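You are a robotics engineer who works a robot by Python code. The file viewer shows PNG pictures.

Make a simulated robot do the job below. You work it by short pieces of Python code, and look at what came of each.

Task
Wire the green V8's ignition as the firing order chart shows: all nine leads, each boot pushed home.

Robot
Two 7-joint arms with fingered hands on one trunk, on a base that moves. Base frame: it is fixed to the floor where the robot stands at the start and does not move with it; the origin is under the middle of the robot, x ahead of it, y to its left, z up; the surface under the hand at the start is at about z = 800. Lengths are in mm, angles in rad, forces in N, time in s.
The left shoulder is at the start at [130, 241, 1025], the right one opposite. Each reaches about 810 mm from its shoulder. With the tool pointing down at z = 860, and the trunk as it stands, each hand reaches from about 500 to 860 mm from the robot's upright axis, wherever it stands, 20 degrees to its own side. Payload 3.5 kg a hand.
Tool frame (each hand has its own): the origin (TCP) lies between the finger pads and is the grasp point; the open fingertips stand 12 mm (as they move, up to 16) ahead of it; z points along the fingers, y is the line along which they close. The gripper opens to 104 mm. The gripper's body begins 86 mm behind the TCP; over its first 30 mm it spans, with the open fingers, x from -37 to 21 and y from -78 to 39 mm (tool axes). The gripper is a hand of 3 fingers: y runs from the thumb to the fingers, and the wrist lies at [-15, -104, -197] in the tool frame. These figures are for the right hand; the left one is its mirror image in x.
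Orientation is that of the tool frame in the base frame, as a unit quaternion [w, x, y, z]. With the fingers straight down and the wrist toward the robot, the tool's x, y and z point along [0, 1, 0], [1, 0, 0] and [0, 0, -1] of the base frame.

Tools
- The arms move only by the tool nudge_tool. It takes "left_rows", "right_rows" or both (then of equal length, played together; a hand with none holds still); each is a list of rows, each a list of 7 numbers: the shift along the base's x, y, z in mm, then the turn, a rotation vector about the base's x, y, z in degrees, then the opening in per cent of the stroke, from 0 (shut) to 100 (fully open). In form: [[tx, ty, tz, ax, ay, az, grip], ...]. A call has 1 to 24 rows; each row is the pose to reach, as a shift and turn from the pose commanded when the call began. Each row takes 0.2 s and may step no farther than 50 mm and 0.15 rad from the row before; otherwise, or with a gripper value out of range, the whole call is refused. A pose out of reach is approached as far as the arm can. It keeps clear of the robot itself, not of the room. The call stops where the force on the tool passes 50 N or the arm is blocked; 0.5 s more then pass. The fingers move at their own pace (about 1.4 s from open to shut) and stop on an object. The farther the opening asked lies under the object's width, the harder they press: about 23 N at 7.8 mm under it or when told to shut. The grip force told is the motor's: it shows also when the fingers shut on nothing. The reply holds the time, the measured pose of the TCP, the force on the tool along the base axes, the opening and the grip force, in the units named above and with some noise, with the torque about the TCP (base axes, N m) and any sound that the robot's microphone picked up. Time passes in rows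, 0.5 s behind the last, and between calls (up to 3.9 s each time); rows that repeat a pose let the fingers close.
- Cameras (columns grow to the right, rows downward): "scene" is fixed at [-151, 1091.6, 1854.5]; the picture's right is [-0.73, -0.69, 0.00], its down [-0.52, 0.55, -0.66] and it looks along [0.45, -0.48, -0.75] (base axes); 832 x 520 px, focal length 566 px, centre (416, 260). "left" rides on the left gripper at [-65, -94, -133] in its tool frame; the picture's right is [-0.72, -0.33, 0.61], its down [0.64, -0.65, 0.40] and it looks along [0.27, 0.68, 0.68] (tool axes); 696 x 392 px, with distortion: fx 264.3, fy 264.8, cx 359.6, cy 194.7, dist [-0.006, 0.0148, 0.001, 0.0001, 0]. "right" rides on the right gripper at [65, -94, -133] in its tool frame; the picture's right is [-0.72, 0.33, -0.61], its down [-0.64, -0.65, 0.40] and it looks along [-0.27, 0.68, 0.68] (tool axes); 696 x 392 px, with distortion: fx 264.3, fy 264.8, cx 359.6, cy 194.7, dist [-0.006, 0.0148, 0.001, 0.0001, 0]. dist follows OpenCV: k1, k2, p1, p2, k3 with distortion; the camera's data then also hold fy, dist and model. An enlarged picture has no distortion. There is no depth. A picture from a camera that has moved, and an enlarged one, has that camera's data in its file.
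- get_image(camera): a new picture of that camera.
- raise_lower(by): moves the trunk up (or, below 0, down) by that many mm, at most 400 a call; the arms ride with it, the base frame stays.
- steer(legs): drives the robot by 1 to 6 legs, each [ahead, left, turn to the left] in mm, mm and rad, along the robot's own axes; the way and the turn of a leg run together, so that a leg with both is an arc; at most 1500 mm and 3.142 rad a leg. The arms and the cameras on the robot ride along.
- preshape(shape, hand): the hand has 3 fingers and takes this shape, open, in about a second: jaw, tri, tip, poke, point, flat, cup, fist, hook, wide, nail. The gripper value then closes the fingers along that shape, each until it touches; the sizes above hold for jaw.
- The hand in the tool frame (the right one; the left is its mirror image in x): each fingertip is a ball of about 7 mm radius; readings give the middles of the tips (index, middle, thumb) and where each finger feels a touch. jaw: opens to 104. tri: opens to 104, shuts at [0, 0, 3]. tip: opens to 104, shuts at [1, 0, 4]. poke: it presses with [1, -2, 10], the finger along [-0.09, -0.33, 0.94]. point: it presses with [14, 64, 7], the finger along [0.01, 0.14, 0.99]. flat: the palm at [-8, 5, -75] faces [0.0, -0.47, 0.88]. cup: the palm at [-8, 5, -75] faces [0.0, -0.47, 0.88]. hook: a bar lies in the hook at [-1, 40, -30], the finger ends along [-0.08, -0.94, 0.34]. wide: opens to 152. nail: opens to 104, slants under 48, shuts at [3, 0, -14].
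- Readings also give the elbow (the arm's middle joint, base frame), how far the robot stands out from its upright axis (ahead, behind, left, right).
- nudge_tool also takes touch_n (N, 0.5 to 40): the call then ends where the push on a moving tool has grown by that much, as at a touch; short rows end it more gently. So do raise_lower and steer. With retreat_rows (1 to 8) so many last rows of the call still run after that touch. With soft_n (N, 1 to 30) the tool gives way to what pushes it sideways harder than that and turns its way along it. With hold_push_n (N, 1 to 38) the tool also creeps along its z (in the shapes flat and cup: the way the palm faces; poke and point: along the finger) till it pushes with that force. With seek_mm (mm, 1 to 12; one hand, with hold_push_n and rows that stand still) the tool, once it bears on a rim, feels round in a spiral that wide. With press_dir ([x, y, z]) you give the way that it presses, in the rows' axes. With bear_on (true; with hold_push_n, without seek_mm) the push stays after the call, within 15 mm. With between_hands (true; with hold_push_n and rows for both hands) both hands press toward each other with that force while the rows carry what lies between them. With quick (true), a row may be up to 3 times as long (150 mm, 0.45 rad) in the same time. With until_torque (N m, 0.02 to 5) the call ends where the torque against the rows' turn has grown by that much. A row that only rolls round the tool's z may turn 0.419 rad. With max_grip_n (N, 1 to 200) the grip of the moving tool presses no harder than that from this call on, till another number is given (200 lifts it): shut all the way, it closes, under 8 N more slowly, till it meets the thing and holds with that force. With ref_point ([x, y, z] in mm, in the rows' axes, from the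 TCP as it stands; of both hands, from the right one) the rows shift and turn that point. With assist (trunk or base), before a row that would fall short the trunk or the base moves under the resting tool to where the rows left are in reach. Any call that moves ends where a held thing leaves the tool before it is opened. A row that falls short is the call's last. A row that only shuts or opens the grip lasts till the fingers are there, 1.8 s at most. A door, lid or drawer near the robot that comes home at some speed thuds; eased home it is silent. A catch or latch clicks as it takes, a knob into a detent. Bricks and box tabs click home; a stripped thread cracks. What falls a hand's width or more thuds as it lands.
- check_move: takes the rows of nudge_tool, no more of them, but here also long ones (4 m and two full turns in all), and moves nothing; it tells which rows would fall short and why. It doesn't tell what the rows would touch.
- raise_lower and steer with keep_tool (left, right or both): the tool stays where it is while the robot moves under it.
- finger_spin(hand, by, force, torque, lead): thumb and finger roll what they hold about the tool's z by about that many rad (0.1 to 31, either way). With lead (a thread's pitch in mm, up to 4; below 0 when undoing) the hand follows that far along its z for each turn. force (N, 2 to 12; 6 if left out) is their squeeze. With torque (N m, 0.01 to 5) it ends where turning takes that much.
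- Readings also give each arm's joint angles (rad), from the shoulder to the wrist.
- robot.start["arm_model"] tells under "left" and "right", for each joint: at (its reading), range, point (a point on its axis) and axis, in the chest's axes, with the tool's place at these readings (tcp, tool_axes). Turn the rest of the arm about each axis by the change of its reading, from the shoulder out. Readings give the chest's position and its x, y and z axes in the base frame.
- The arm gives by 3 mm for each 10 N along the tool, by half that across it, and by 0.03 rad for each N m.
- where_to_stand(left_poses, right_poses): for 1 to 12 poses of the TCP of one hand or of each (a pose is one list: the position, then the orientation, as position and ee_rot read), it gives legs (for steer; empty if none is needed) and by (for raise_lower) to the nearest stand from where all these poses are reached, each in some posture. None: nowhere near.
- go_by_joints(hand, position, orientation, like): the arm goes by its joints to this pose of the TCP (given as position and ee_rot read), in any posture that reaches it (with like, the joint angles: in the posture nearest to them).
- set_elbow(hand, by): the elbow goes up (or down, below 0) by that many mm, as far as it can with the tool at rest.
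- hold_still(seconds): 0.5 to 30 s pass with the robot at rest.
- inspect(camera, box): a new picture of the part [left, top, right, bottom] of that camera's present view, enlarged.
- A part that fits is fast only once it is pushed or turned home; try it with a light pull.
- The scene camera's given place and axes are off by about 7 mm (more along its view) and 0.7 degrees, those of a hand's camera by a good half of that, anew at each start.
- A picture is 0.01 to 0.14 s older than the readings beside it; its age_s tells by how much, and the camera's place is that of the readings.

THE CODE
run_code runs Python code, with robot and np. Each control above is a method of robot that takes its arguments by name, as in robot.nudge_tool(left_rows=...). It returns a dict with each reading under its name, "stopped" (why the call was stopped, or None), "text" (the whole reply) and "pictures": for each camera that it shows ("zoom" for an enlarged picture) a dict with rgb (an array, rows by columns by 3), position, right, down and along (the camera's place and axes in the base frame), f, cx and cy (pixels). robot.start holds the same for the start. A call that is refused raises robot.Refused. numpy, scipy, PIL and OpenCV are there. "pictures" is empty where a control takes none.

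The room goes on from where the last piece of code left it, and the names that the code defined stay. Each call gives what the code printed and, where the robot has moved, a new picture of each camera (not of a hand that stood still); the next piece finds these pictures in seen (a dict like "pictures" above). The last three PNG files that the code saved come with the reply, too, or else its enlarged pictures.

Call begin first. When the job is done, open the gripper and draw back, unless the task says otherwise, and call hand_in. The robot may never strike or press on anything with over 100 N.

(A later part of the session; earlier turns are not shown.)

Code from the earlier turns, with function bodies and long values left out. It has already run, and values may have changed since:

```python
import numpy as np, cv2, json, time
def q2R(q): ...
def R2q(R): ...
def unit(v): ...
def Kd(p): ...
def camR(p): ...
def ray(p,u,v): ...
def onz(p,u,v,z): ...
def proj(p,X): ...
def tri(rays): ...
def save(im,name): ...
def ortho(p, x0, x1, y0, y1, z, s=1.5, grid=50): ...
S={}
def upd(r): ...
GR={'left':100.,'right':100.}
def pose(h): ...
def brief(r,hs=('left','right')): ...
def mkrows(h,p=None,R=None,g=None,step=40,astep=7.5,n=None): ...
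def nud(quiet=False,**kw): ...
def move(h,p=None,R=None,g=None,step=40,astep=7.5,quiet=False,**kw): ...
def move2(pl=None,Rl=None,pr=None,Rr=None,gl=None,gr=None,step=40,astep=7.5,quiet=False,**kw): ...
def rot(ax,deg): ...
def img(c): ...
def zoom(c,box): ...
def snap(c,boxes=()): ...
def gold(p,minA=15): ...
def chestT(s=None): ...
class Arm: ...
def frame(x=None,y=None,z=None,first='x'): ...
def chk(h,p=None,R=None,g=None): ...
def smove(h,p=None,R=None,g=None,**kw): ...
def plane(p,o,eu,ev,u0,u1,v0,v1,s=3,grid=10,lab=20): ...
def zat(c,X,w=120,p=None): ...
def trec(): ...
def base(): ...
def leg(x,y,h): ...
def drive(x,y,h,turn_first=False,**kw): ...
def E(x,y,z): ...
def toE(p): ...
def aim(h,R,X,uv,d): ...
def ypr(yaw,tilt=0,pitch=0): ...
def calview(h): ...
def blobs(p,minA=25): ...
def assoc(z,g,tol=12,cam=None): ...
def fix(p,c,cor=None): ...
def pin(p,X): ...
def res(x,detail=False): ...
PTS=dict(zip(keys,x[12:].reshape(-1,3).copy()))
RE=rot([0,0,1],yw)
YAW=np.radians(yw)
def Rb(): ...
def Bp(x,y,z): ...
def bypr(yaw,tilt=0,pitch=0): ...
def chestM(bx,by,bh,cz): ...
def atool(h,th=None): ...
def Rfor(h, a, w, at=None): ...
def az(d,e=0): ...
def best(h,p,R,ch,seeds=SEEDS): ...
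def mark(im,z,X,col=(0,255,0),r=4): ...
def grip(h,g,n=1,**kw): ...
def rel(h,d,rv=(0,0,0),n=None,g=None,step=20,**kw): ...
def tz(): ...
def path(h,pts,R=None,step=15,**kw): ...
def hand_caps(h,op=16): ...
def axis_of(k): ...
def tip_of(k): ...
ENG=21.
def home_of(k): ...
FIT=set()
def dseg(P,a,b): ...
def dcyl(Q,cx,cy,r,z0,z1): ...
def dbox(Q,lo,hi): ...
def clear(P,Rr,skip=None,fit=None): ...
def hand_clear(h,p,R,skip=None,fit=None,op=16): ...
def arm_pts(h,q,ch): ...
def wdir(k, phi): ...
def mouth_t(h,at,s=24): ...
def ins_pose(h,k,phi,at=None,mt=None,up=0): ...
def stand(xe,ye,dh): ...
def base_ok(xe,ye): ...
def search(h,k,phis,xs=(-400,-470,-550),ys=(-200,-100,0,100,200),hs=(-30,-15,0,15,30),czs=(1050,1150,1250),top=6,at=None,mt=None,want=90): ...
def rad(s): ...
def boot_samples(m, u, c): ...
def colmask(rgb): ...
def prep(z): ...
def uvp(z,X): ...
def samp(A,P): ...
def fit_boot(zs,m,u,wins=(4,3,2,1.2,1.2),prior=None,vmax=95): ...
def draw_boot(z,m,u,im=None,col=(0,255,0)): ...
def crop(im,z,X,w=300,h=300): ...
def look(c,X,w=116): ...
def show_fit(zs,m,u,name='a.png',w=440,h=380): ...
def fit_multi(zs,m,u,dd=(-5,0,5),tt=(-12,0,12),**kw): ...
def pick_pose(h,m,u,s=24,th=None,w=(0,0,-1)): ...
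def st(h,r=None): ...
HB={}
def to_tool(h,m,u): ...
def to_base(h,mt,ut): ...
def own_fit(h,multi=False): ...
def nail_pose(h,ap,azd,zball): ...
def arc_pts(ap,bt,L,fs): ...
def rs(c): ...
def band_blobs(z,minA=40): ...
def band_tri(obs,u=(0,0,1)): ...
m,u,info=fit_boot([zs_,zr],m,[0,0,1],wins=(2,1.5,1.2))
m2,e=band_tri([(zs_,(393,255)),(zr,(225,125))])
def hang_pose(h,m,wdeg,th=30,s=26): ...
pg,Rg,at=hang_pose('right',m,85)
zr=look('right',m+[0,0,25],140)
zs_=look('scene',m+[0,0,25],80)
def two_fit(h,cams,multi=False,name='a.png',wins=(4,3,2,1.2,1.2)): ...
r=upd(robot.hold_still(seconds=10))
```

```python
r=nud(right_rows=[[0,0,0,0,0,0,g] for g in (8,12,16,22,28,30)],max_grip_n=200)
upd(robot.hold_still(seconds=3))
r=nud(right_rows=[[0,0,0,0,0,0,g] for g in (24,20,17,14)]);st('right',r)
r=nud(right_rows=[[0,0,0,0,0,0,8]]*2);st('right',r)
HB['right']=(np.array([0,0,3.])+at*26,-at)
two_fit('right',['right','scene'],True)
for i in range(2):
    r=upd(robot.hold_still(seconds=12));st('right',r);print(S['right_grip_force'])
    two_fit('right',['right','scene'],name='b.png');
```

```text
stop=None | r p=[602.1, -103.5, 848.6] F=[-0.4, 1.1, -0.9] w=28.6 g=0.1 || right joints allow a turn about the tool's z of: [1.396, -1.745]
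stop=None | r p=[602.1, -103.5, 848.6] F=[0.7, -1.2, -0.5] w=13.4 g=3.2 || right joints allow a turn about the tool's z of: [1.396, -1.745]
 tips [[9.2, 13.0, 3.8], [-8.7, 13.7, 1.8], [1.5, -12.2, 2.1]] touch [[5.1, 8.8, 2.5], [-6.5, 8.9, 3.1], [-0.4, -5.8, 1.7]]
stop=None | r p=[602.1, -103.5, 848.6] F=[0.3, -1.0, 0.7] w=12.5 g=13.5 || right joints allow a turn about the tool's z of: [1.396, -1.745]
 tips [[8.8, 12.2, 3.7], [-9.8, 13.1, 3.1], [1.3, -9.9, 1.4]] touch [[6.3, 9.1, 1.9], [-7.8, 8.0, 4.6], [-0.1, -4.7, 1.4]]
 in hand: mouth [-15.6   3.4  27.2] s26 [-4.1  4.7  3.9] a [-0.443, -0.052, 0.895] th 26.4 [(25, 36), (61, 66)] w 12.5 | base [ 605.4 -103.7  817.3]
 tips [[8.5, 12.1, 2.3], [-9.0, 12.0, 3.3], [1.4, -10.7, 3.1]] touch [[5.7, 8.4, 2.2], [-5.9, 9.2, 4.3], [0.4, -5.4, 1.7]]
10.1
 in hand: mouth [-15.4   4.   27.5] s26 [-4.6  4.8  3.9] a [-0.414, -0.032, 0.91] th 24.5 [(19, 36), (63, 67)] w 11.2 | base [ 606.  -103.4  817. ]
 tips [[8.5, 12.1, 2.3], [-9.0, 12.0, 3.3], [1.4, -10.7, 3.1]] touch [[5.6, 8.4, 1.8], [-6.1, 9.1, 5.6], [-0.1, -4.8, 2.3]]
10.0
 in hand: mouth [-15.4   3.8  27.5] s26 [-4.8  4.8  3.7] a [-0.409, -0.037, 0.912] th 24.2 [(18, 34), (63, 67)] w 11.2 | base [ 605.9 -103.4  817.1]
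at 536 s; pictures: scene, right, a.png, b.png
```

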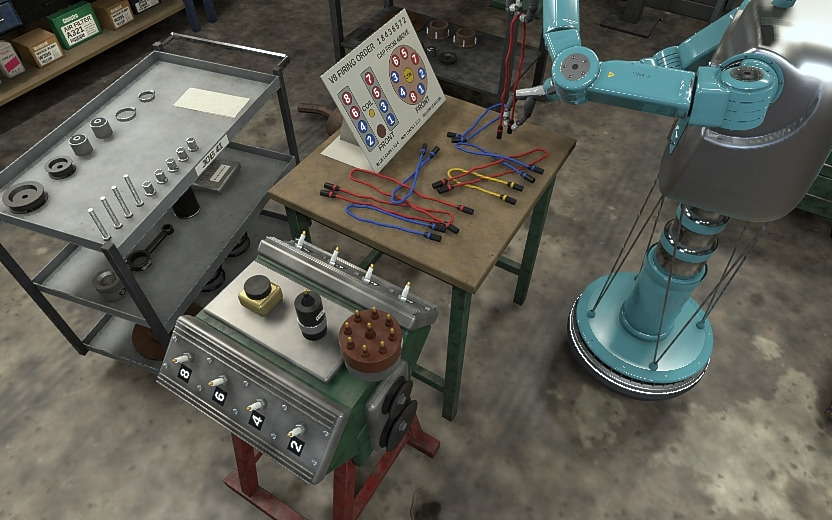

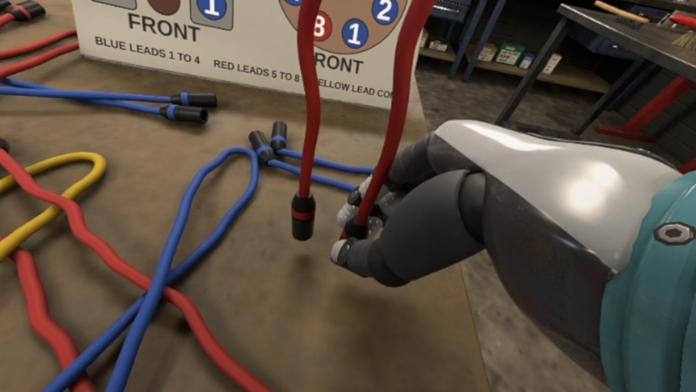

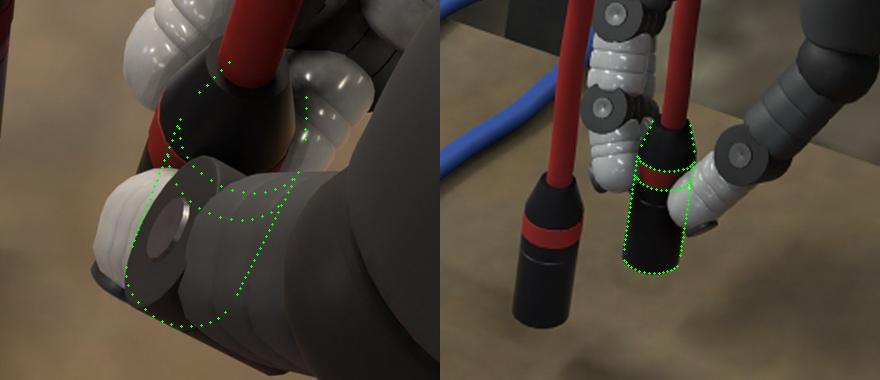

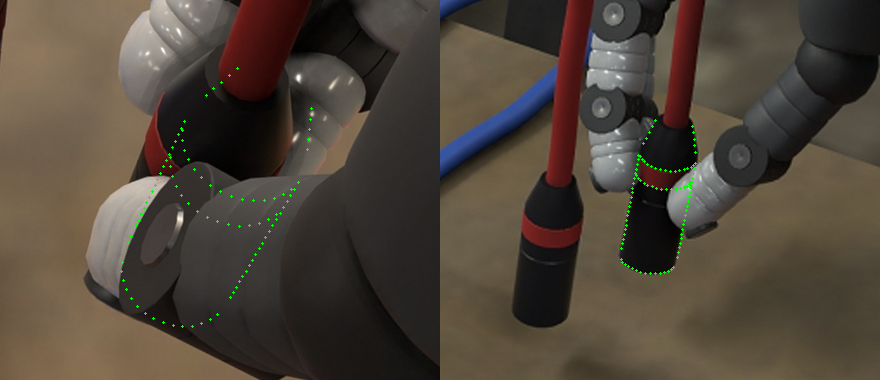

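```python
nud(left_rows=[[0,0,-3*i,0,0,0,0] for i in range(1,5)],right_rows=[[0,0,-3*i,0,0,0,8] for i in range(1,5)])
rel('left',[0,0,-8],step=3,quiet=True)
r=rel('right',[0,0,-10],step=2,touch_n=2);st('right',r)
z0=S['right_position'][2]
for f in (4,8,12,16):
    r=nud(right_rows=[[0,0,0,0,0,0,8]]*8,hold_push_n=f,press_dir=[0,0,-1]);st('right',r)
    if S['right_position'][2]<z0-7 or r['stopped']: break
zr=look('right',pose('right')[0],140);zs_=look('scene',pose('right')[0],80)
save(np.hstack([crop(z['rgb'],z,pose('right')[0],500,390) for z in (zr,zs_)]),'a.png')
r=rel('right',[0,0,12],step=4);st('right',r)
```

```text
stop=None | l p=[612.2, -77.3, 1152.7] F=[0.5, -0.4, -0.7] w=0.1 g=7.9 | r p=[601.9, -102.3, 835.7] F=[0.0, -0.5, 1.4] w=11.2 g=9.8 || left joints allow a turn about the tool's z of: [1.222, -1.571] / right joints allow a turn about the tool's z of: [1.396, -1.745]
stop=stopped in row 5 (right hand): the force on the tool changed by as much as was asked; the commanded pose now lies on the row's line, as far along as the tool got | r p=[602.1, -103.0, 828.2] F=[-0.1, 0.3, 0.5] w=11.3 g=9.9 || right joints allow a turn about the tool's z of: [1.396, -1.745] / stopped in row 5 (right hand): the force on the tool changed by as much as was asked; the commanded pose now lies on the row's line, as far along as the tool got
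 tips [[8.5, 12.1, 2.3], [-9.0, 12.0, 3.3], [1.4, -10.7, 3.1]] touch [[6.1, 8.1, 1.9], [-5.6, 9.8, 5.9], [0.9, -5.0, 2.2]]
stop=None | r p=[601.8, -101.9, 826.4] F=[-0.2, 0.3, 4.5] w=12.9 g=13.5 || right joints allow a turn about the tool's z of: [1.396, -1.571]
 tips [[8.0, 11.7, 3.1], [-9.0, 12.0, 3.3], [1.4, -10.7, 3.1]] touch [[6.5, 7.8, 1.9], [-5.5, 9.8, 7.1], [1.3, -5.9, 1.6]]
stop=None | r p=[602.6, -101.4, 827.7] F=[-0.2, 1.4, 6.8] w=12.0 g=11.1 || right joints allow a turn about the tool's z of: [1.396, -1.571]
 tips [[8.0, 11.7, 3.1], [-9.2, 12.3, 2.7], [1.4, -10.7, 3.1]] touch [[6.6, 8.7, 1.9], [-7.0, 9.6, 7.8], [-0.2, -4.3, 1.8]]
stop=None | r p=[603.3, -101.1, 822.3] F=[-0.4, 1.3, 8.1] w=11.9 g=11.6 || right joints allow a turn about the tool's z of: [1.396, -1.571]
 tips [[8.0, 11.7, 3.1], [-8.1, 11.8, 3.0], [1.4, -10.7, 3.1]] touch [[6.6, 7.7, 2.0], [-6.4, 8.8, 8.0], [0.4, -4.8, 1.4]]
stop=None | r p=[603.0, -100.3, 815.1] F=[-0.9, 0.9, 13.4] w=14.1 g=16.8 || right joints allow a turn about the tool's z of: [1.222, -1.571]
 tips [[7.8, 10.6, 2.8], [-8.8, 11.8, 1.9], [0.3, -11.0, 1.3]] touch [[4.5, 7.5, 0.2], [-8.1, 8.7, 8.5], [0.6, -5.4, 2.0]]
stop=None | r p=[601.6, -103.3, 818.5] F=[-0.4, 0.2, 0.0] w=10.3 g=8.4 || right joints allow a turn about the tool's z of: [1.396, -1.571]
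 tips [[9.0, 10.7, 3.3], [-9.4, 12.8, 4.1], [-0.5, -10.9, 1.5]] touch [[5.1, 8.7, 0.8], [-5.7, 10.1, 6.0], [-0.4, -5.0, 2.9]]
at 549 s; pictures: scene, right, left, a.png
```

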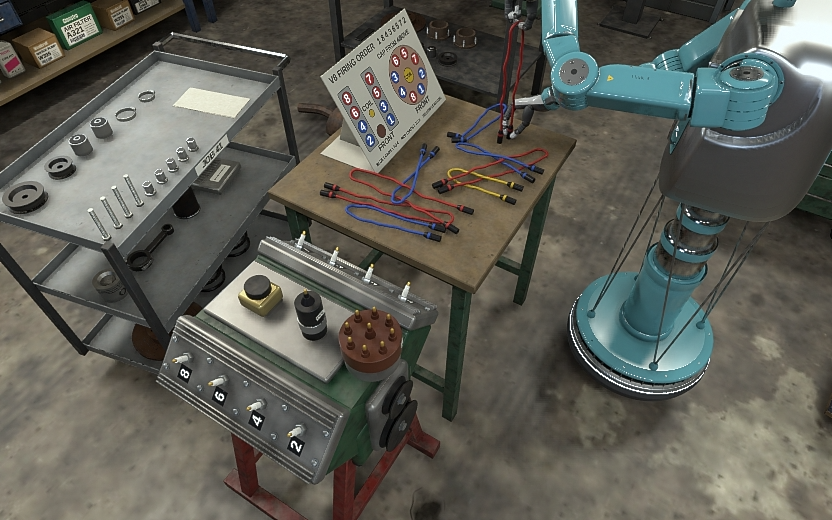

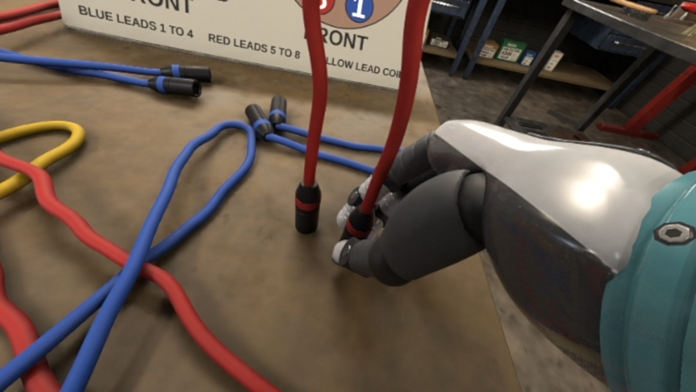

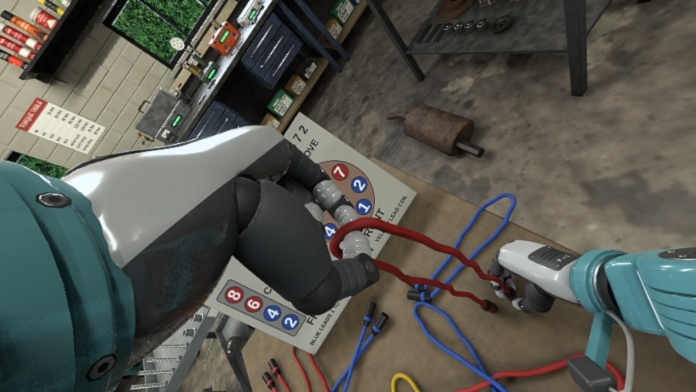

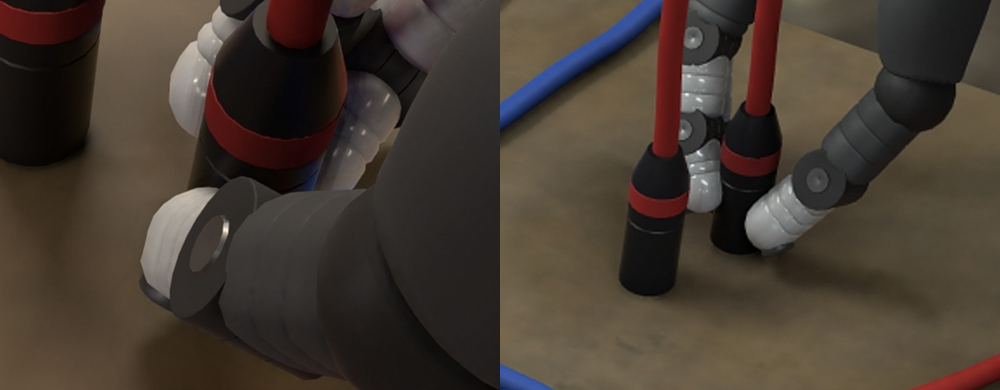

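```python
nud(right_rows=[[0,0,0,0,0,0,g] for g in (14,20,26)],quiet=True)
move('right',[pose('right')[0][0]+2,pose('right')[0][1],830],step=4)
def close_on(h,g=7):
    nud(quiet=True,**{h+'_rows':[[0,0,0,0,0,0,x] for x in (24,20,17,14)]},max_grip_n=200)
    r=nud(**{h+'_rows':[[0,0,0,0,0,0,g]]*3});st(h,r);return r
r=close_on('right')
zr=look('right',pose('right')[0],140);zs_=look('scene',pose('right')[0],80)
save(np.hstack([crop(z['rgb'],z,pose('right')[0],500,390) for z in (zr,zs_)]),'a.png')
TH=np.radians(25)
def mouth_t(h,at,s=27): return np.array([0,2,3.])+at*s
for h,k,fit in [('right','c5',set()),('right','c7',{'c5','c6','cC'}),('right','c2',{'c7','c1','cC'}),('right','cC',{'c5','c6'})]:
    print(h,k,[(phi,)+hand_clear(h,*ins_pose(h,k,phi),skip=k,fit=fit,op=12) for phi in range(0,181,15)])
print([(phi,)+hand_clear('right',*ins_pose('right','p5',phi),skip='p5',op=12) for phi in range(-180,180,30)])
```

```text
stop=None | r p=[604.8, -103.2, 829.9] F=[-0.6, 0.3, 0.1] w=28.4 g=0.2 || right joints allow a turn about the tool's z of: [1.396, -1.571]
stop=None | r p=[604.8, -103.4, 830.0] F=[0.3, -0.3, 1.1] w=13.8 g=15.3 || right joints allow a turn about the tool's z of: [1.396, -1.571]
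 tips [[8.5, 14.6, 4.1], [-8.9, 11.6, 3.0], [-0.3, -10.3, 0.4]] touch [[7.3, 9.7, 2.5], [-4.7, 9.3, 9.7], [1.3, -5.1, 1.5]]
right c5 [(0, 1.2, 'c7'), (15, 5.3, 'c7'), (30, 9.9, 'c7'), (45, 11.4, 'cC'), (60, 12.0, 'cC'), (75, 13.8, 'cC'), (90, 13.4, 'c7'), (105, 10.3, 'c7'), (120, 8.5, 'c7'), (135, 7.8, 'c7'), (150, 8.7, 'c7'), (165, 10.9, 'c7'), (180, 8.8, 'c6')]
right c7 [(0, -2.9, 'cC'), (15, -1.2, 'cC'), (30, 4.2, 'cC'), (45, 11.1, 'cC'), (60, 10.3, 'c2'), (75, 7.8, 'c5'), (90, 5.6, 'c5'), (105, 2.3, 'c5'), (120, -1.3, 'c5'), (135, -2.5, 'c5'), (150, -6.5, 'c5'), (165, -14.3, 'c5'), (180, -9.9, 'c5')]
right c2 [(0, -0.0, 'c1'), (15, -4.8, 'c1'), (30, -5.9, 'c1'), (45, -3.2, 'c1'), (60, 1.4, 'c1'), (75, -1.3, 'c7'), (90, -2.4, 'c7'), (105, -6.5, 'c7'), (120, -14.3, 'c7'), (135, -9.8, 'c7'), (150, -1.3, 'c7'), (165, 3.3, 'cC'), (180, -6.1, 'cC')]
right cC [(0, 11.8, 'c2'), (15, 11.1, 'c2'), (30, 14.0, 'c2'), (45, 11.9, 'c7'), (60, 10.7, 'c5'), (75, 3.5, 'c5'), (90, -3.3, 'c5'), (105, -6.0, 'c5'), (120, -0.6, 'c5'), (135, -3.4, 'c6'), (150, -6.0, 'c6'), (165, -0.6, 'c6'), (180, 7.9, 'c6')]
[(-180, 35.7, 'cover-1'), (-150, 26.5, 'table'), (-120, 24.1, 'table'), (-90, 35.7, 'cover-1'), (-60, 33.0, 'table'), (-30, 30.3, 'table'), (0, 35.7, 'cover-1'), (30, 35.7, 'cover-1'), (60, 35.7, 'cover-1'), (90, 35.7, 'cover-1'), (120, 35.7, 'cover-1'), (150, 35.7, 'cover-1')]
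at 554 s; pictures: scene, right, a.png
```

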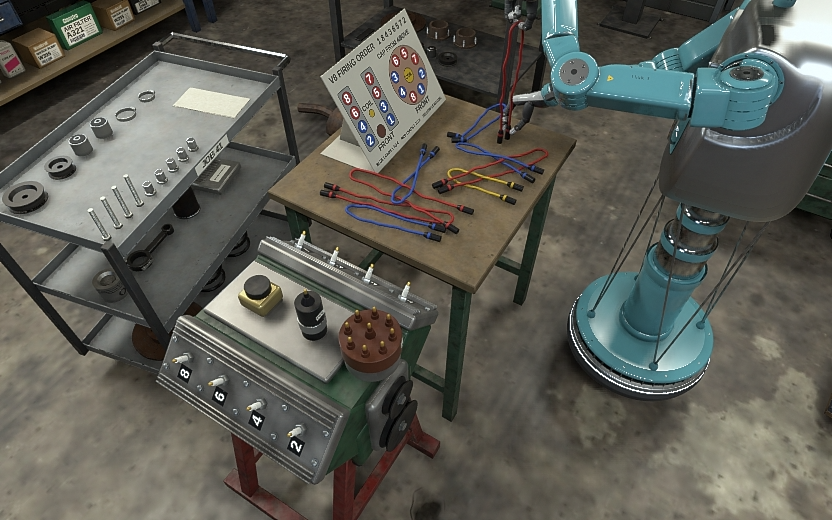

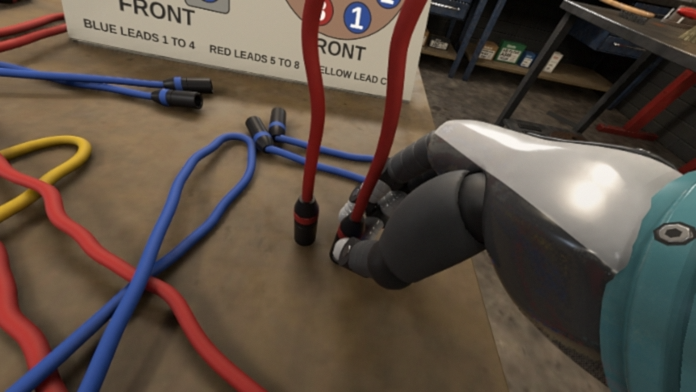

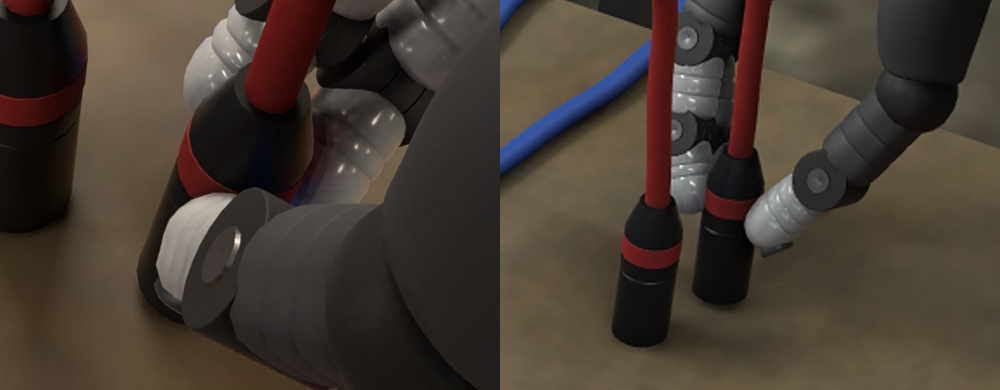

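```python
def both(d,step=15,**kw):
    d=np.array(d,float);n=max(1,int(np.ceil(np.linalg.norm(d)/step)))
    for i0 in range(0,n,24):
        k=min(24,n-i0);dd=d/n
        r=nud(left_rows=[[*map(float,dd*(i+1)),0,0,0,float(GR['left'])] for i in range(k)],right_rows=[[*map(float,dd*(i+1)),0,0,0,float(GR['right'])] for i in range(k)],**kw)
        if r['stopped']: break
    return r
r=both([0,0,40],step=5);st('right',r)
r=upd(robot.hold_still(seconds=8));st('right',r);print(S['right_grip_width'],S['right_grip_force'])
HB['right']=(np.array([0,2,3.])+at*27,-at)
zs=two_fit('right',['right','scene'],wins=(3,2,1.2,1.2))
```

```text
stop=None | l p=[612.7, -74.7, 1185.9] F=[-0.3, -0.6, -1.4] w=0.3 g=8.0 | r p=[604.2, -102.0, 870.1] F=[0.0, 0.4, 0.7] w=13.9 g=14.2 || left joints allow a turn about the tool's z of: [1.222, -1.396] / right joints allow a turn about the tool's z of: [1.571, -0.873]
 tips [[8.5, 14.6, 4.1], [-8.4, 10.4, 2.6], [-0.3, -10.3, 0.4]] touch [[6.6, 10.2, 2.0], [-4.9, 8.2, 8.8], [1.2, -4.8, 1.9]]
 tips [[8.3, 14.4, 4.0], [-7.5, 11.1, 3.0], [-0.4, -10.7, 2.8]] touch [[5.6, 9.3, 3.3], [-5.5, 7.5, 6.0], [0.9, -4.9, 1.4]]
12.8 11.6
 in hand: mouth [-7.8  1.1 29.8] s26 [1.9 2.  5.6] a [-0.371, -0.037, 0.928] th 21.8 [(35, 67), (73, 78)] w 12.8 | base [606.  -93.9 840.4]
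at 564 s; pictures: scene, right, left, a.png
```

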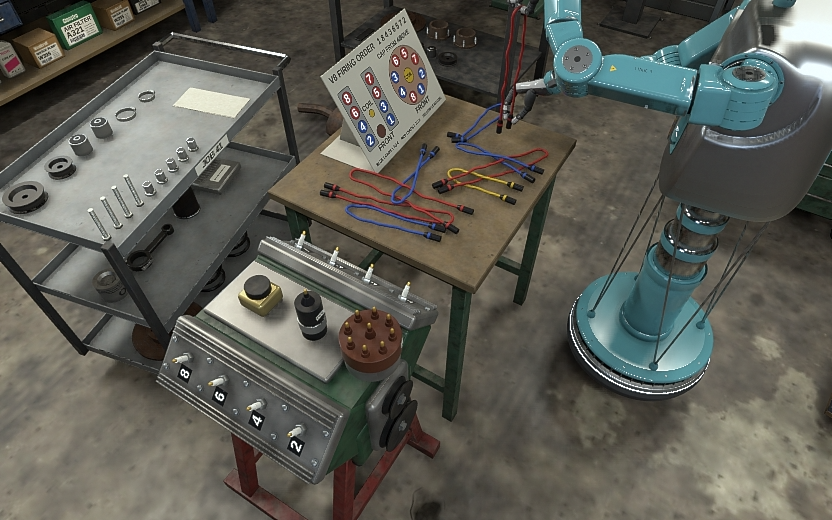

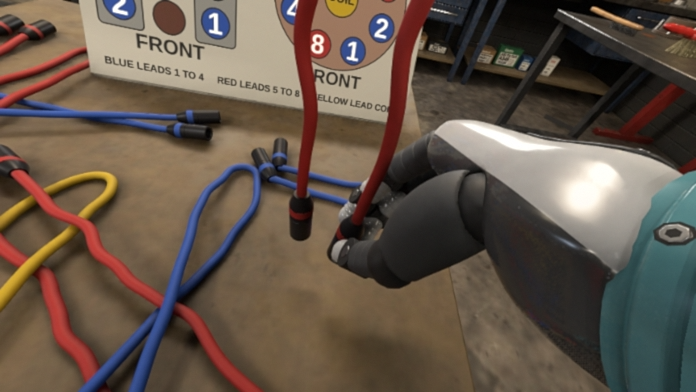

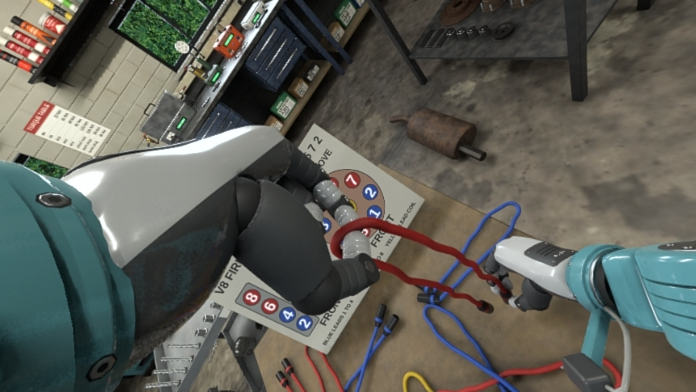

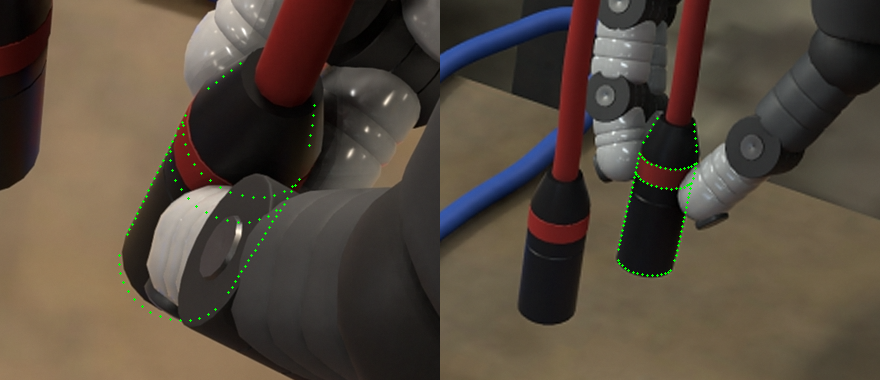

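```python
o=search('right','c5',[75,90,105],xs=(-400,-470,-550),ys=(-100,0,100),hs=(-15,0,15),czs=(1200,1300),top=5)
o=search('right','p5',[-30,0,30,60,90],xs=(-400,-470),ys=(-200,-100,0),hs=(-15,0,15),czs=(1100,1200,1300),top=8)
for xe in (-400,-470):
  for cz in (1200,1300):
    ch=chestM(*stand(xe,-50,0),cz)
    print(xe,cz,[ (np.round(best('left',p,ypr(-20,-20),ch)[0],2) if best('left',p,ypr(-20,-20),ch) else None) for p in (E(0,120,1290),E(40,0,1330),E(200,-200,1230))])
```

```text
(1.65, 75, -550, 100, 0, 1300, 0.91, [0.9, 0.5, -1.0, 1.6, 0.5, -1.1, 1.3], (139.7, 'c1'), (12.3, 'cC'), [-88.0, -84.0, 1155.0])
(1.65, 90, -550, 100, 0, 1300, 0.96, [0.9, 0.6, -1.0, 1.5, 0.8, -0.9, 0.9], (142.9, 'c2'), (13.0, 'c7'), [-66.0, -115.0, 1155.0])
(1.65, 105, -550, 100, 0, 1200, 0.92, [1.2, 0.7, -0.9, 1.6, 1.2, -1.1, 0.6], (148.0, 'c2'), (9.4, 'c7'), [-37.0, -139.0, 1155.0])
(1.65, 105, -550, 100, 0, 1300, 0.94, [1.0, 0.5, -0.9, 1.3, 1.1, -0.9, 0.4], (148.0, 'c2'), (9.4, 'c7'), [-37.0, -139.0, 1155.0])
(1.64, 75, -470, 100, -15, 1300, 0.73, [0.9, 0.3, -1.1, 1.7, 0.5, -1.1, 1.3], (139.7, 'c1'), (12.3, 'cC'), [-88.0, -84.0, 1155.0])
154
(1.66, -30, -400, 0, 15, 1300, 1.14, [0.4, 0.7, -0.5, 1.2, 0.9, -0.6, 1.8], (130.7, 'p3'), (29.5, 'table'), [108.0, -310.0, 1006.0])
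(1.66, -30, -470, 0, 15, 1200, 1.14, [0.7, 0.8, -0.5, 1.3, 1.0, -0.9, 1.8], (130.7, 'p3'), (29.5, 'table'), [108.0, -310.0, 1006.0])
(1.65, -30, -400, 0, 0, 1200, 0.97, [0.8, 0.6, -0.6, 1.4, 0.8, -1.0, 1.8], (130.7, 'p3'), (29.5, 'table'), [108.0, -310.0, 1006.0])
(1.65, -30, -470, -100, 15, 1200, 0.97, [0.7, 0.6, -0.4, 1.3, 0.6, -1.0, 1.9], (130.7, 'p3'), (29.5, 'table'), [108.0, -310.0, 1006.0])
(1.64, -30, -400, -200, 15, 1200, 0.74, [0.5, 0.3, -0.4, 1.6, 0.3, -1.2, 2.1], (100.8, 'table'), (29.5, 'table'), [108.0, -310.0, 1006.0])
(1.64, -30, -400, -100, 0, 1200, 0.74, [0.8, 0.3, -0.6, 1.4, 0.5, -1.1, 2.0], (129.7, 'table'), (29.5, 'table'), [108.0, -310.0, 1006.0])
(1.64, -30, -400, -100, 15, 1200, 0.81, [0.4, 0.6, -0.3, 1.7, 0.6, -1.1, 2.1], (121.6, 'table'), (29.5, 'table'), [108.0, -310.0, 1006.0])
(1.64, -30, -400, -100, 15, 1300, 0.87, [0.4, 0.5, -0.4, 1.3, 0.5, -0.8, 1.9], (130.7, 'p3'), (29.5, 'table'), [108.0, -310.0, 1006.0])
98
-400 1200 [np.float64(0.4), np.float64(0.42), np.float64(0.05)]
-400 1300 [np.float64(0.4), np.float64(0.6), np.float64(0.15)]
-470 1200 [np.float64(0.42), np.float64(0.43), None]
-470 1300 [np.float64(0.63), np.float64(0.61), None]
at 564 s; pictures: none, as the robot has not moved
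```

```python
both([-60,-15,130],step=15,quiet=True)
r=upd(robot.raise_lower(by=80));brief(r)
rel('left',Rb()@[0,90,-15],step=10)
s=stand(-490,30,0);print(s)
drive(-100,-262,YAW)
drive(*s);st('right',S)
print(toE(pose('right')[0]),toE(pose('left')[0]),S['chest position'])
```

```text
stop=None | l p=[551.1, -91.6, 1392.9] F=[-0.4, -1.1, -1.9] w=0.2 g=7.7 | r p=[543.4, -118.7, 1076.3] F=[-1.1, -0.1, 0.2] w=13.0 g=11.7
stop=None | l p=[531.7, -2.8, 1379.8] F=[-1.1, 0.0, -1.1] w=0.1 g=8.0 || left joints allow a turn about the tool's z of: [1.396, -1.745]
(np.float64(-167.81770883254586), np.float64(643.222528581723), np.float64(0.21809550571114056))
stop=None | l p=[391.2, -31.2, 1380.4] F=[-0.4, 0.5, -1.7] w=0.1 g=7.7 | r p=[403.0, -148.1, 1079.2] F=[-0.5, 0.2, 1.3] w=13.5 g=13.1
base [-96.2, -267.3, 0.214]
stop=None | l p=[328.2, 866.6, 1379.3] F=[0.3, -0.2, -1.2] w=0.1 g=7.9 | r p=[338.0, 751.6, 1079.5] F=[-0.6, -0.5, 1.2] w=12.2 g=11.6
base [-159.5, 641.8, 0.207]
 tips [[8.7, 14.6, 3.8], [-7.9, 11.9, 3.5], [1.2, -9.4, 2.1]] touch [[7.3, 10.4, 3.4], [-5.3, 7.8, 5.9], [1.9, -5.4, 2.3]]
[  27.3   26.4 1079.5] [  42.6  140.8 1379.3] [-147.1, 644.9, 1331.8]
at 616 s; pictures: scene, right, left
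```

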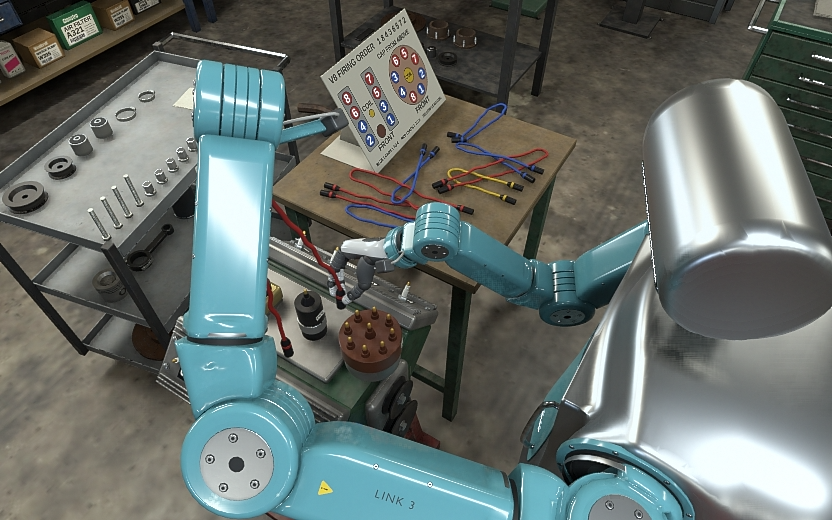

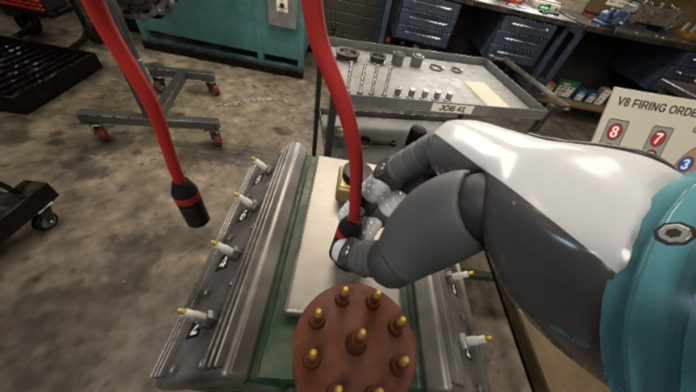

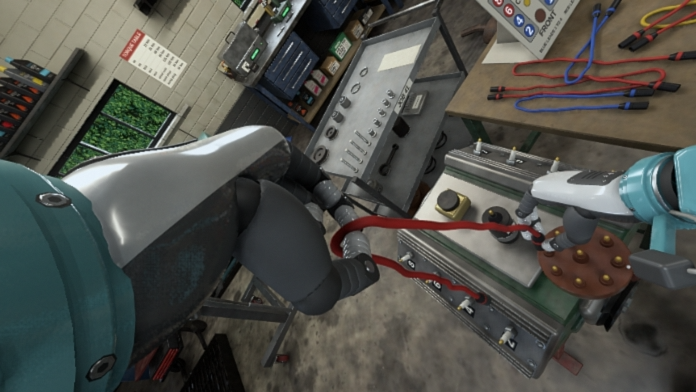

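```python
def reg(z,tol=4,verbose=False):
    B=blobs(z,12);d=[]
    for k in PTS:
        if k in FIT: continue
        uv,dep=pin(z,PTS[k]);uv=uv[0];s=z['f']/dep[0];H,W=z['rgb'].shape[:2]
        if dep[0]<50 or not(5*s<uv[0]<W-5*s and 6*s<uv[1]<H-6*s): continue
        c=[b for b in B if 38<b[2]/s**2<90 and np.hypot(b[0]-uv[0],b[1]-uv[1])<tol*s]
        if c: d.append((c[0][0]-uv[0],c[0][1]-uv[1],s))
    if d:
        o=np.median(np.array(d),0);z=dict(z);z['cx']+=o[0];z['cy']+=o[1]
        z['reg']=(len(d),np.round(o[:2]/o[2],1).tolist())
    else: z['reg']=None
    return z
def meas(h,cams,k=None,multi=False,wins=(3,2,1.2,1.2),name='a.png',own_w=150,show=True):
    mt,ut=HB[h];m,u=to_base(h,mt,ut)
    zs=[reg(look(c,m+u*(5 if k else 22),100 if c=='scene' else own_w if c==h else 116)) for c in cams]
    m2,u2,info=(fit_multi if multi else fit_boot)(zs,m,u,wins=wins)
    HB[h]=to_tool(h,m2,u2);mt,ut=HB[h]
    print(' in hand: mouth',mt.round(1),'s26',(mt+ut*26).round(1),'a',(-ut).round(3).tolist(),info,[z['reg'] for z in zs],'w',S[h+'_grip_width'])
    if k:
        a=axis_of(k);d=m2-tip_of(k);print(' to',k,': above tip %.1f'%(-d@a),'lateral(E)',((d-a*(d@a))@RE).round(1),'tilt %.1f'%np.degrees(np.arccos(min(1,-u2@a))))
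    if show:
        ims=[]
        for z in zs:
            im=draw_boot(z,m2,u2)
            if k: mark(im,z,tip_of(k),(0,255,255),3)
            ims.append(crop(im,z,m2+u2*12,420,390))
        save(np.hstack(ims),name)
    return zs
def hover(h,k,phi,up,**kw):
    mt,ut=HB[h];p,R=ins_pose(h,k,phi,-ut,mt,up+ENG);return smove(h,p,R,**kw)
meas('right',['right','scene','left'],name='b.png')
rel('left',RE@[-5,-15,-45],step=8,quiet=True)
hover('right','c5',85,20,step=10)
meas('right',['right','scene','left'],'c5');
```

```text
in hand: mouth [-9.1  1.7 27.2] s26 [2.1 3.  3.7] a [-0.429, -0.049, 0.902] [(44, 61), (63, 72), (39, 68)] [None, (5, [-0.1, 0.1]), (4, [-1.6, -0.4])] w 12.2
stop=None | r p=[356.7, 710.7, 1026.3] F=[0.9, 1.8, 5.6] w=13.9 g=19.9 || right joints allow a turn about the tool's z of: [1.396, -2.094]
 in hand: mouth [-5.5 -2.5 22.6] s26 [6.8 1.7 0.1] a [-0.473, -0.161, 0.866] [(29, 53), (9, 14), (6, 8)] [(2, [1.0, 2.7]), (5, [-0.1, 0.1]), (5, [1.5, -0.5])] w 13.9
 to c5 : above tip 29.4 lateral(E) [-4.4  3.6  0. ] tilt 6.9
at 624 s; pictures: scene, right, left, b.png, a.png
```

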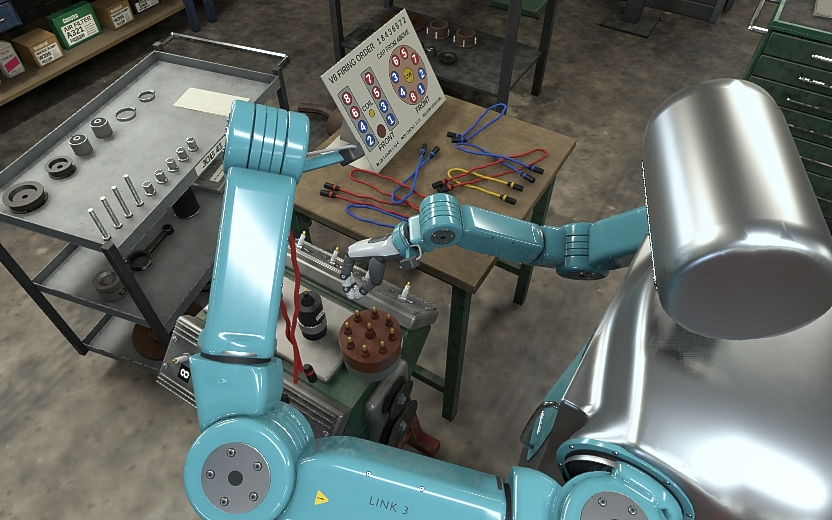

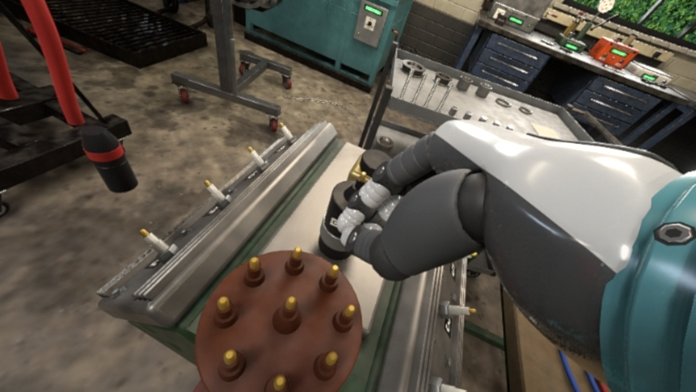

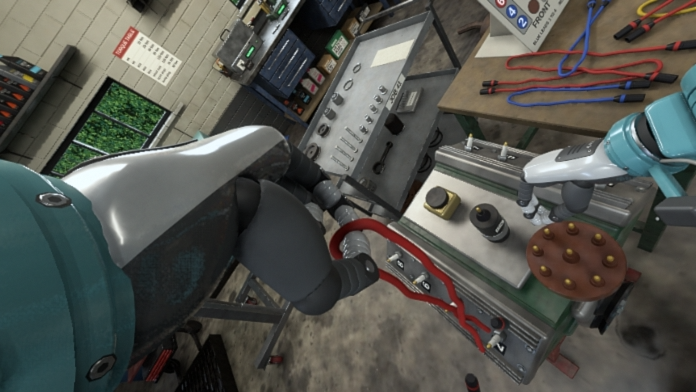

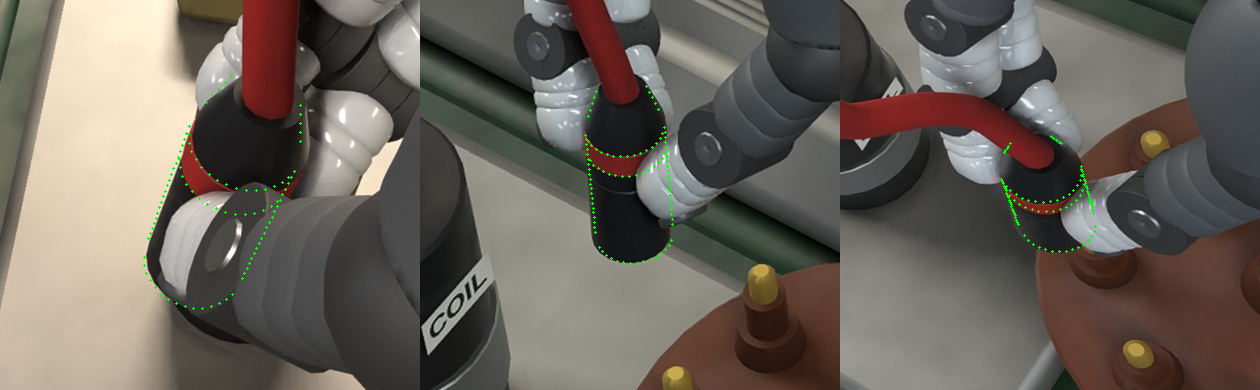

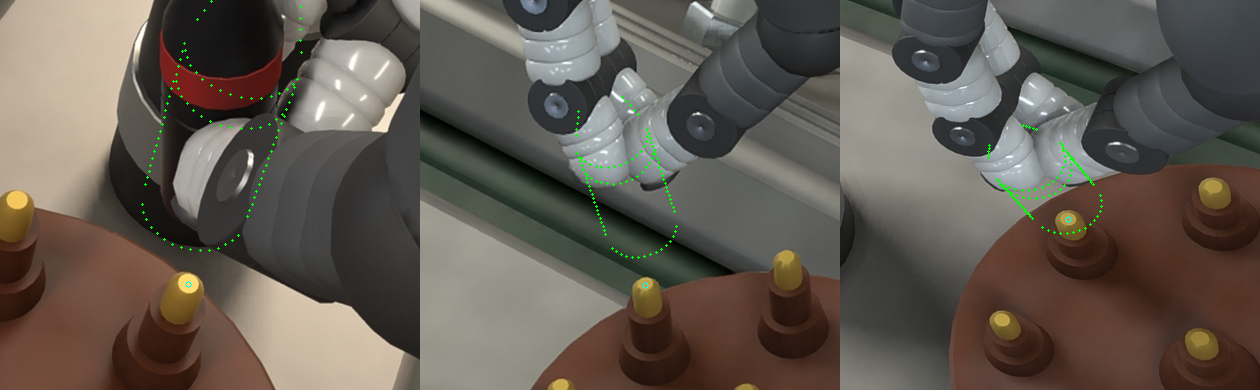

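```python
move('right',E(30,-90,1070),ypr(0,25),g=36,step=15)
path('left',[E(45,70,1400)],step=5)
upd(robot.hold_still(seconds=25))
def bands(z,lo=45,hi=130,X=None):
    # band-like colour blobs: area in mm2 at the depth of X
    m=prep(z)['col'].astype(np.uint8);n,lab,stt,c=cv2.connectedComponentsWithStats(m)
    s=z['f']/((X-z['position'])@z['along']);H,W=m.shape
    return [(c[i,0]+.5,c[i,1]+.5) for i in range(1,n) if lo*.5<stt[i,4]/s**2<hi and max(stt[i,2],stt[i,3])<26*s and stt[i,0]>0 and stt[i,1]>0 and stt[i,0]+stt[i,2]<W and stt[i,1]+stt[i,3]<H]
def find_hanging(X,cams,ws,rmax=70):
    zs=[look(c,X,w) for c,w in zip(cams,ws)];bs=[bands(z,X=X) for z in zs];out=[]
    for a in bs[0]:
        for b in bs[1]:
            m,e=band_tri([(zs[0],a),(zs[1],b)])
            if e[0]<2.5 and np.linalg.norm(m+[0,0,30]-X)<rmax: out.append((m,e[0]))
    return zs,out
for i in range(3):
    upd(robot.hold_still(seconds=.8))
    zs,out=find_hanging(pose('left')[0]-[0,0,318],['right','scene'],[260,120]);print([(toE(m).round(1),round(e,1)) for m,e in out])
save(zs[0]['rgb'],'a.png');save(zs[1]['rgb'],'b.png')
```

```text
stop=None | r p=[365.5, 635.9, 1065.0] F=[0.0, 0.1, -0.7] w=36.4 g=0.0 || right joints allow a turn about the tool's z of: [2.618, -2.443]
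stop=None | l p=[344.3, 797.2, 1399.4] F=[0.1, -0.1, -0.4] w=0.1 g=8.1 || left joints allow a turn about the tool's z of: [1.222, -1.396]
[(array([  30. ,   49.7, 1055.3]), 0.3)]
[]
[]
at 661 s; pictures: scene, right, left, a.png, b.png
```

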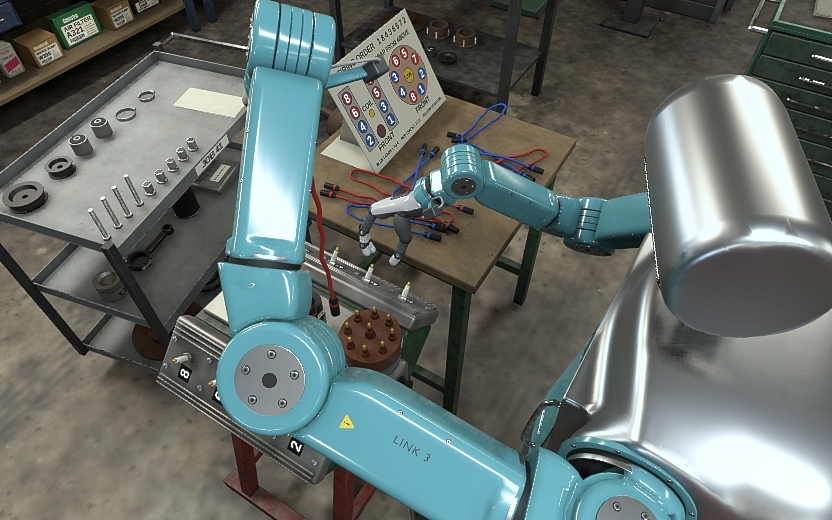

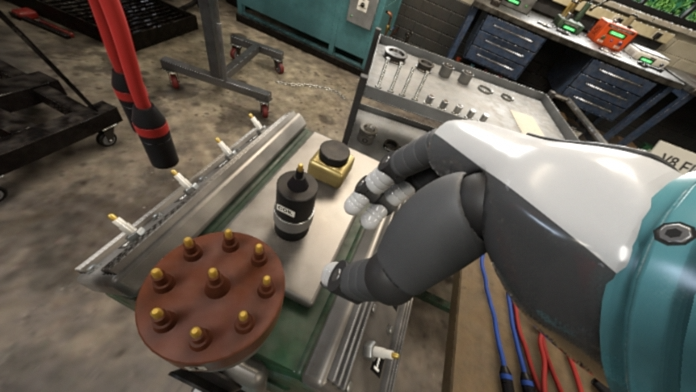

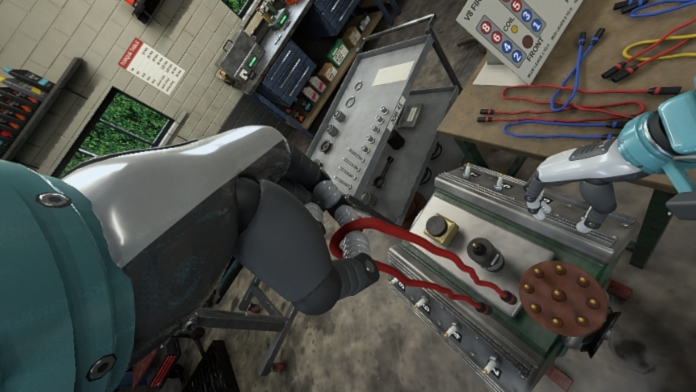

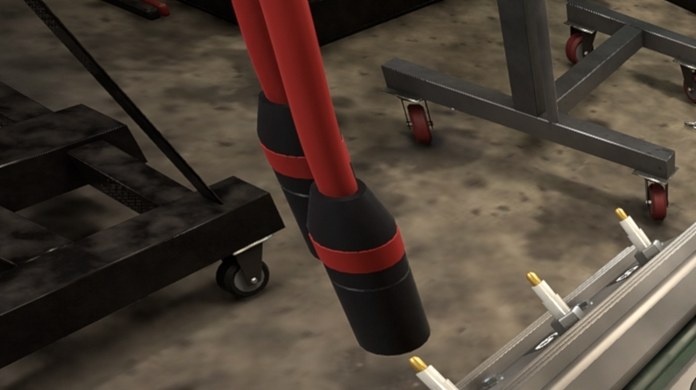

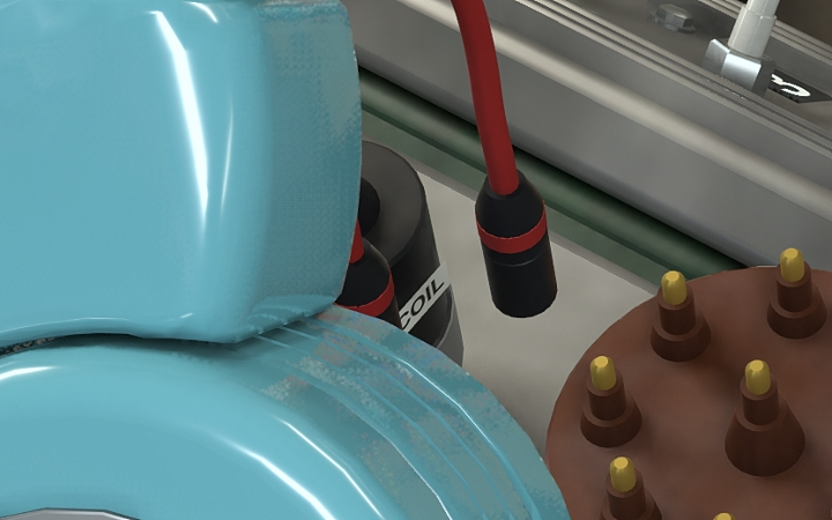

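```python
def track(m,cams,ws,n=5,dt=.6,name='a.png'):
    ms=[];m=np.array(m,float)
    for i in range(n):
        upd(robot.hold_still(seconds=dt))
        zs=[look(c,m+[0,0,22],w) for c,w in zip(cams,ws)]
        m2,u2,info=fit_boot(zs,m,[0,0,1],wins=(7,4,2.5,1.5,1.2));print('  ',toE(m2).round(1),np.round(u2,2).tolist(),info)
        if min(a for a,b in info)>30: ms.append(m2)
    show_fit(zs,m2,u2,name);ms=np.array(ms);c=(ms.max(0)+ms.min(0))/2;print('centre',toE(c),'span',np.ptp(ms,axis=0));return c
mc=track(E(30,49.7,1055.3),['right','scene'],[170,80])
```

```text
[  30.5   49.5 1054.8] [-0.01, 0.0, 1.0] [(72, 90), (74, 94)]
   [  30.5   49.5 1054.8] [-0.01, 0.0, 1.0] [(76, 91), (77, 93)]
   [  30.5   49.5 1054.8] [-0.01, 0.0, 1.0] [(76, 91), (74, 93)]
   [  30.4   49.6 1054.8] [-0.01, 0.0, 1.0] [(72, 90), (75, 94)]
   [  30.5   49.5 1054.8] [-0.01, 0.0, 1.0] [(73, 90), (75, 94)]
centre [  30.5   49.5 1054.8] span [0.1 0.1 0.1]
at 664 s; pictures: scene, a.png
```

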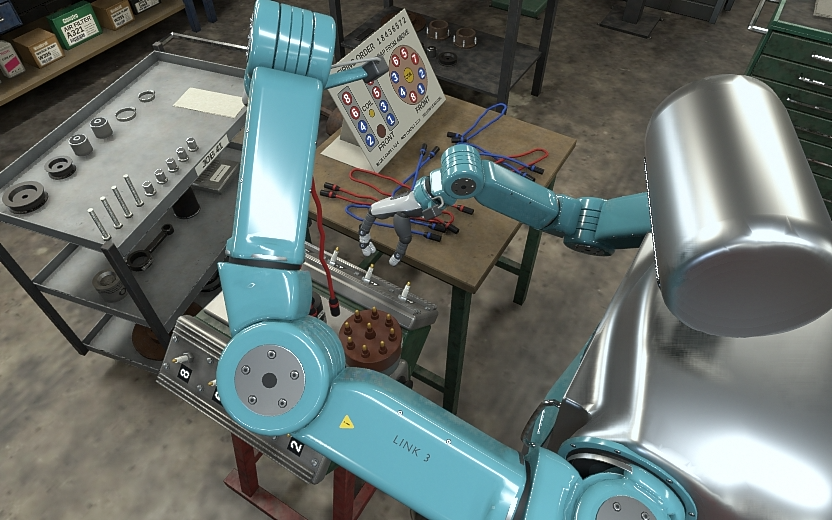

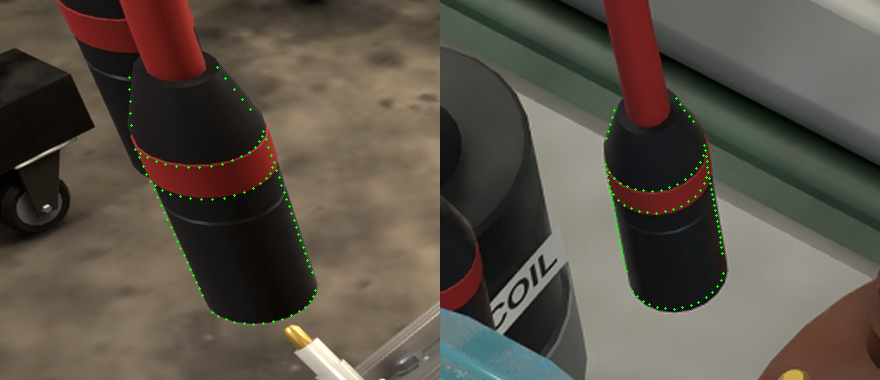

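```python
zs=[look(c,mc+[0,0,22],w) for c,w in zip(['right','scene'],[170,80])]
def fitdims(zs,m):
    # widths of the silhouette along the axis, in a plane through the axis
    for z in zs:
        v=m-z['position'];eu=unit(np.cross(v,[0,0,1]))
        yield plane(z,m,eu,[0,0,-1],-15,15,-58,12,s=10,grid=2,lab=4)
save(np.hstack(list(fitdims(zs,mc))),'b.png')
for BR in (8,8.25,8.5):
    print(BR,fit_boot(zs,mc,[0,0,1],wins=(2,1.2,1.2)))
```

```text
8 (array([ 336.1,  774.9, 1054.9]), array([-0.,  0.,  1.]), [(76, 92), (75, 94)])
8.25 (array([ 335.9,  774.8, 1055.1]), array([0., 0., 1.]), [(81, 88), (76, 94)])
8.5 (array([ 335.7,  774.8, 1055.4]), array([0., 0., 1.]), [(62, 85), (81, 90)])
at 664 s; pictures: b.png
```

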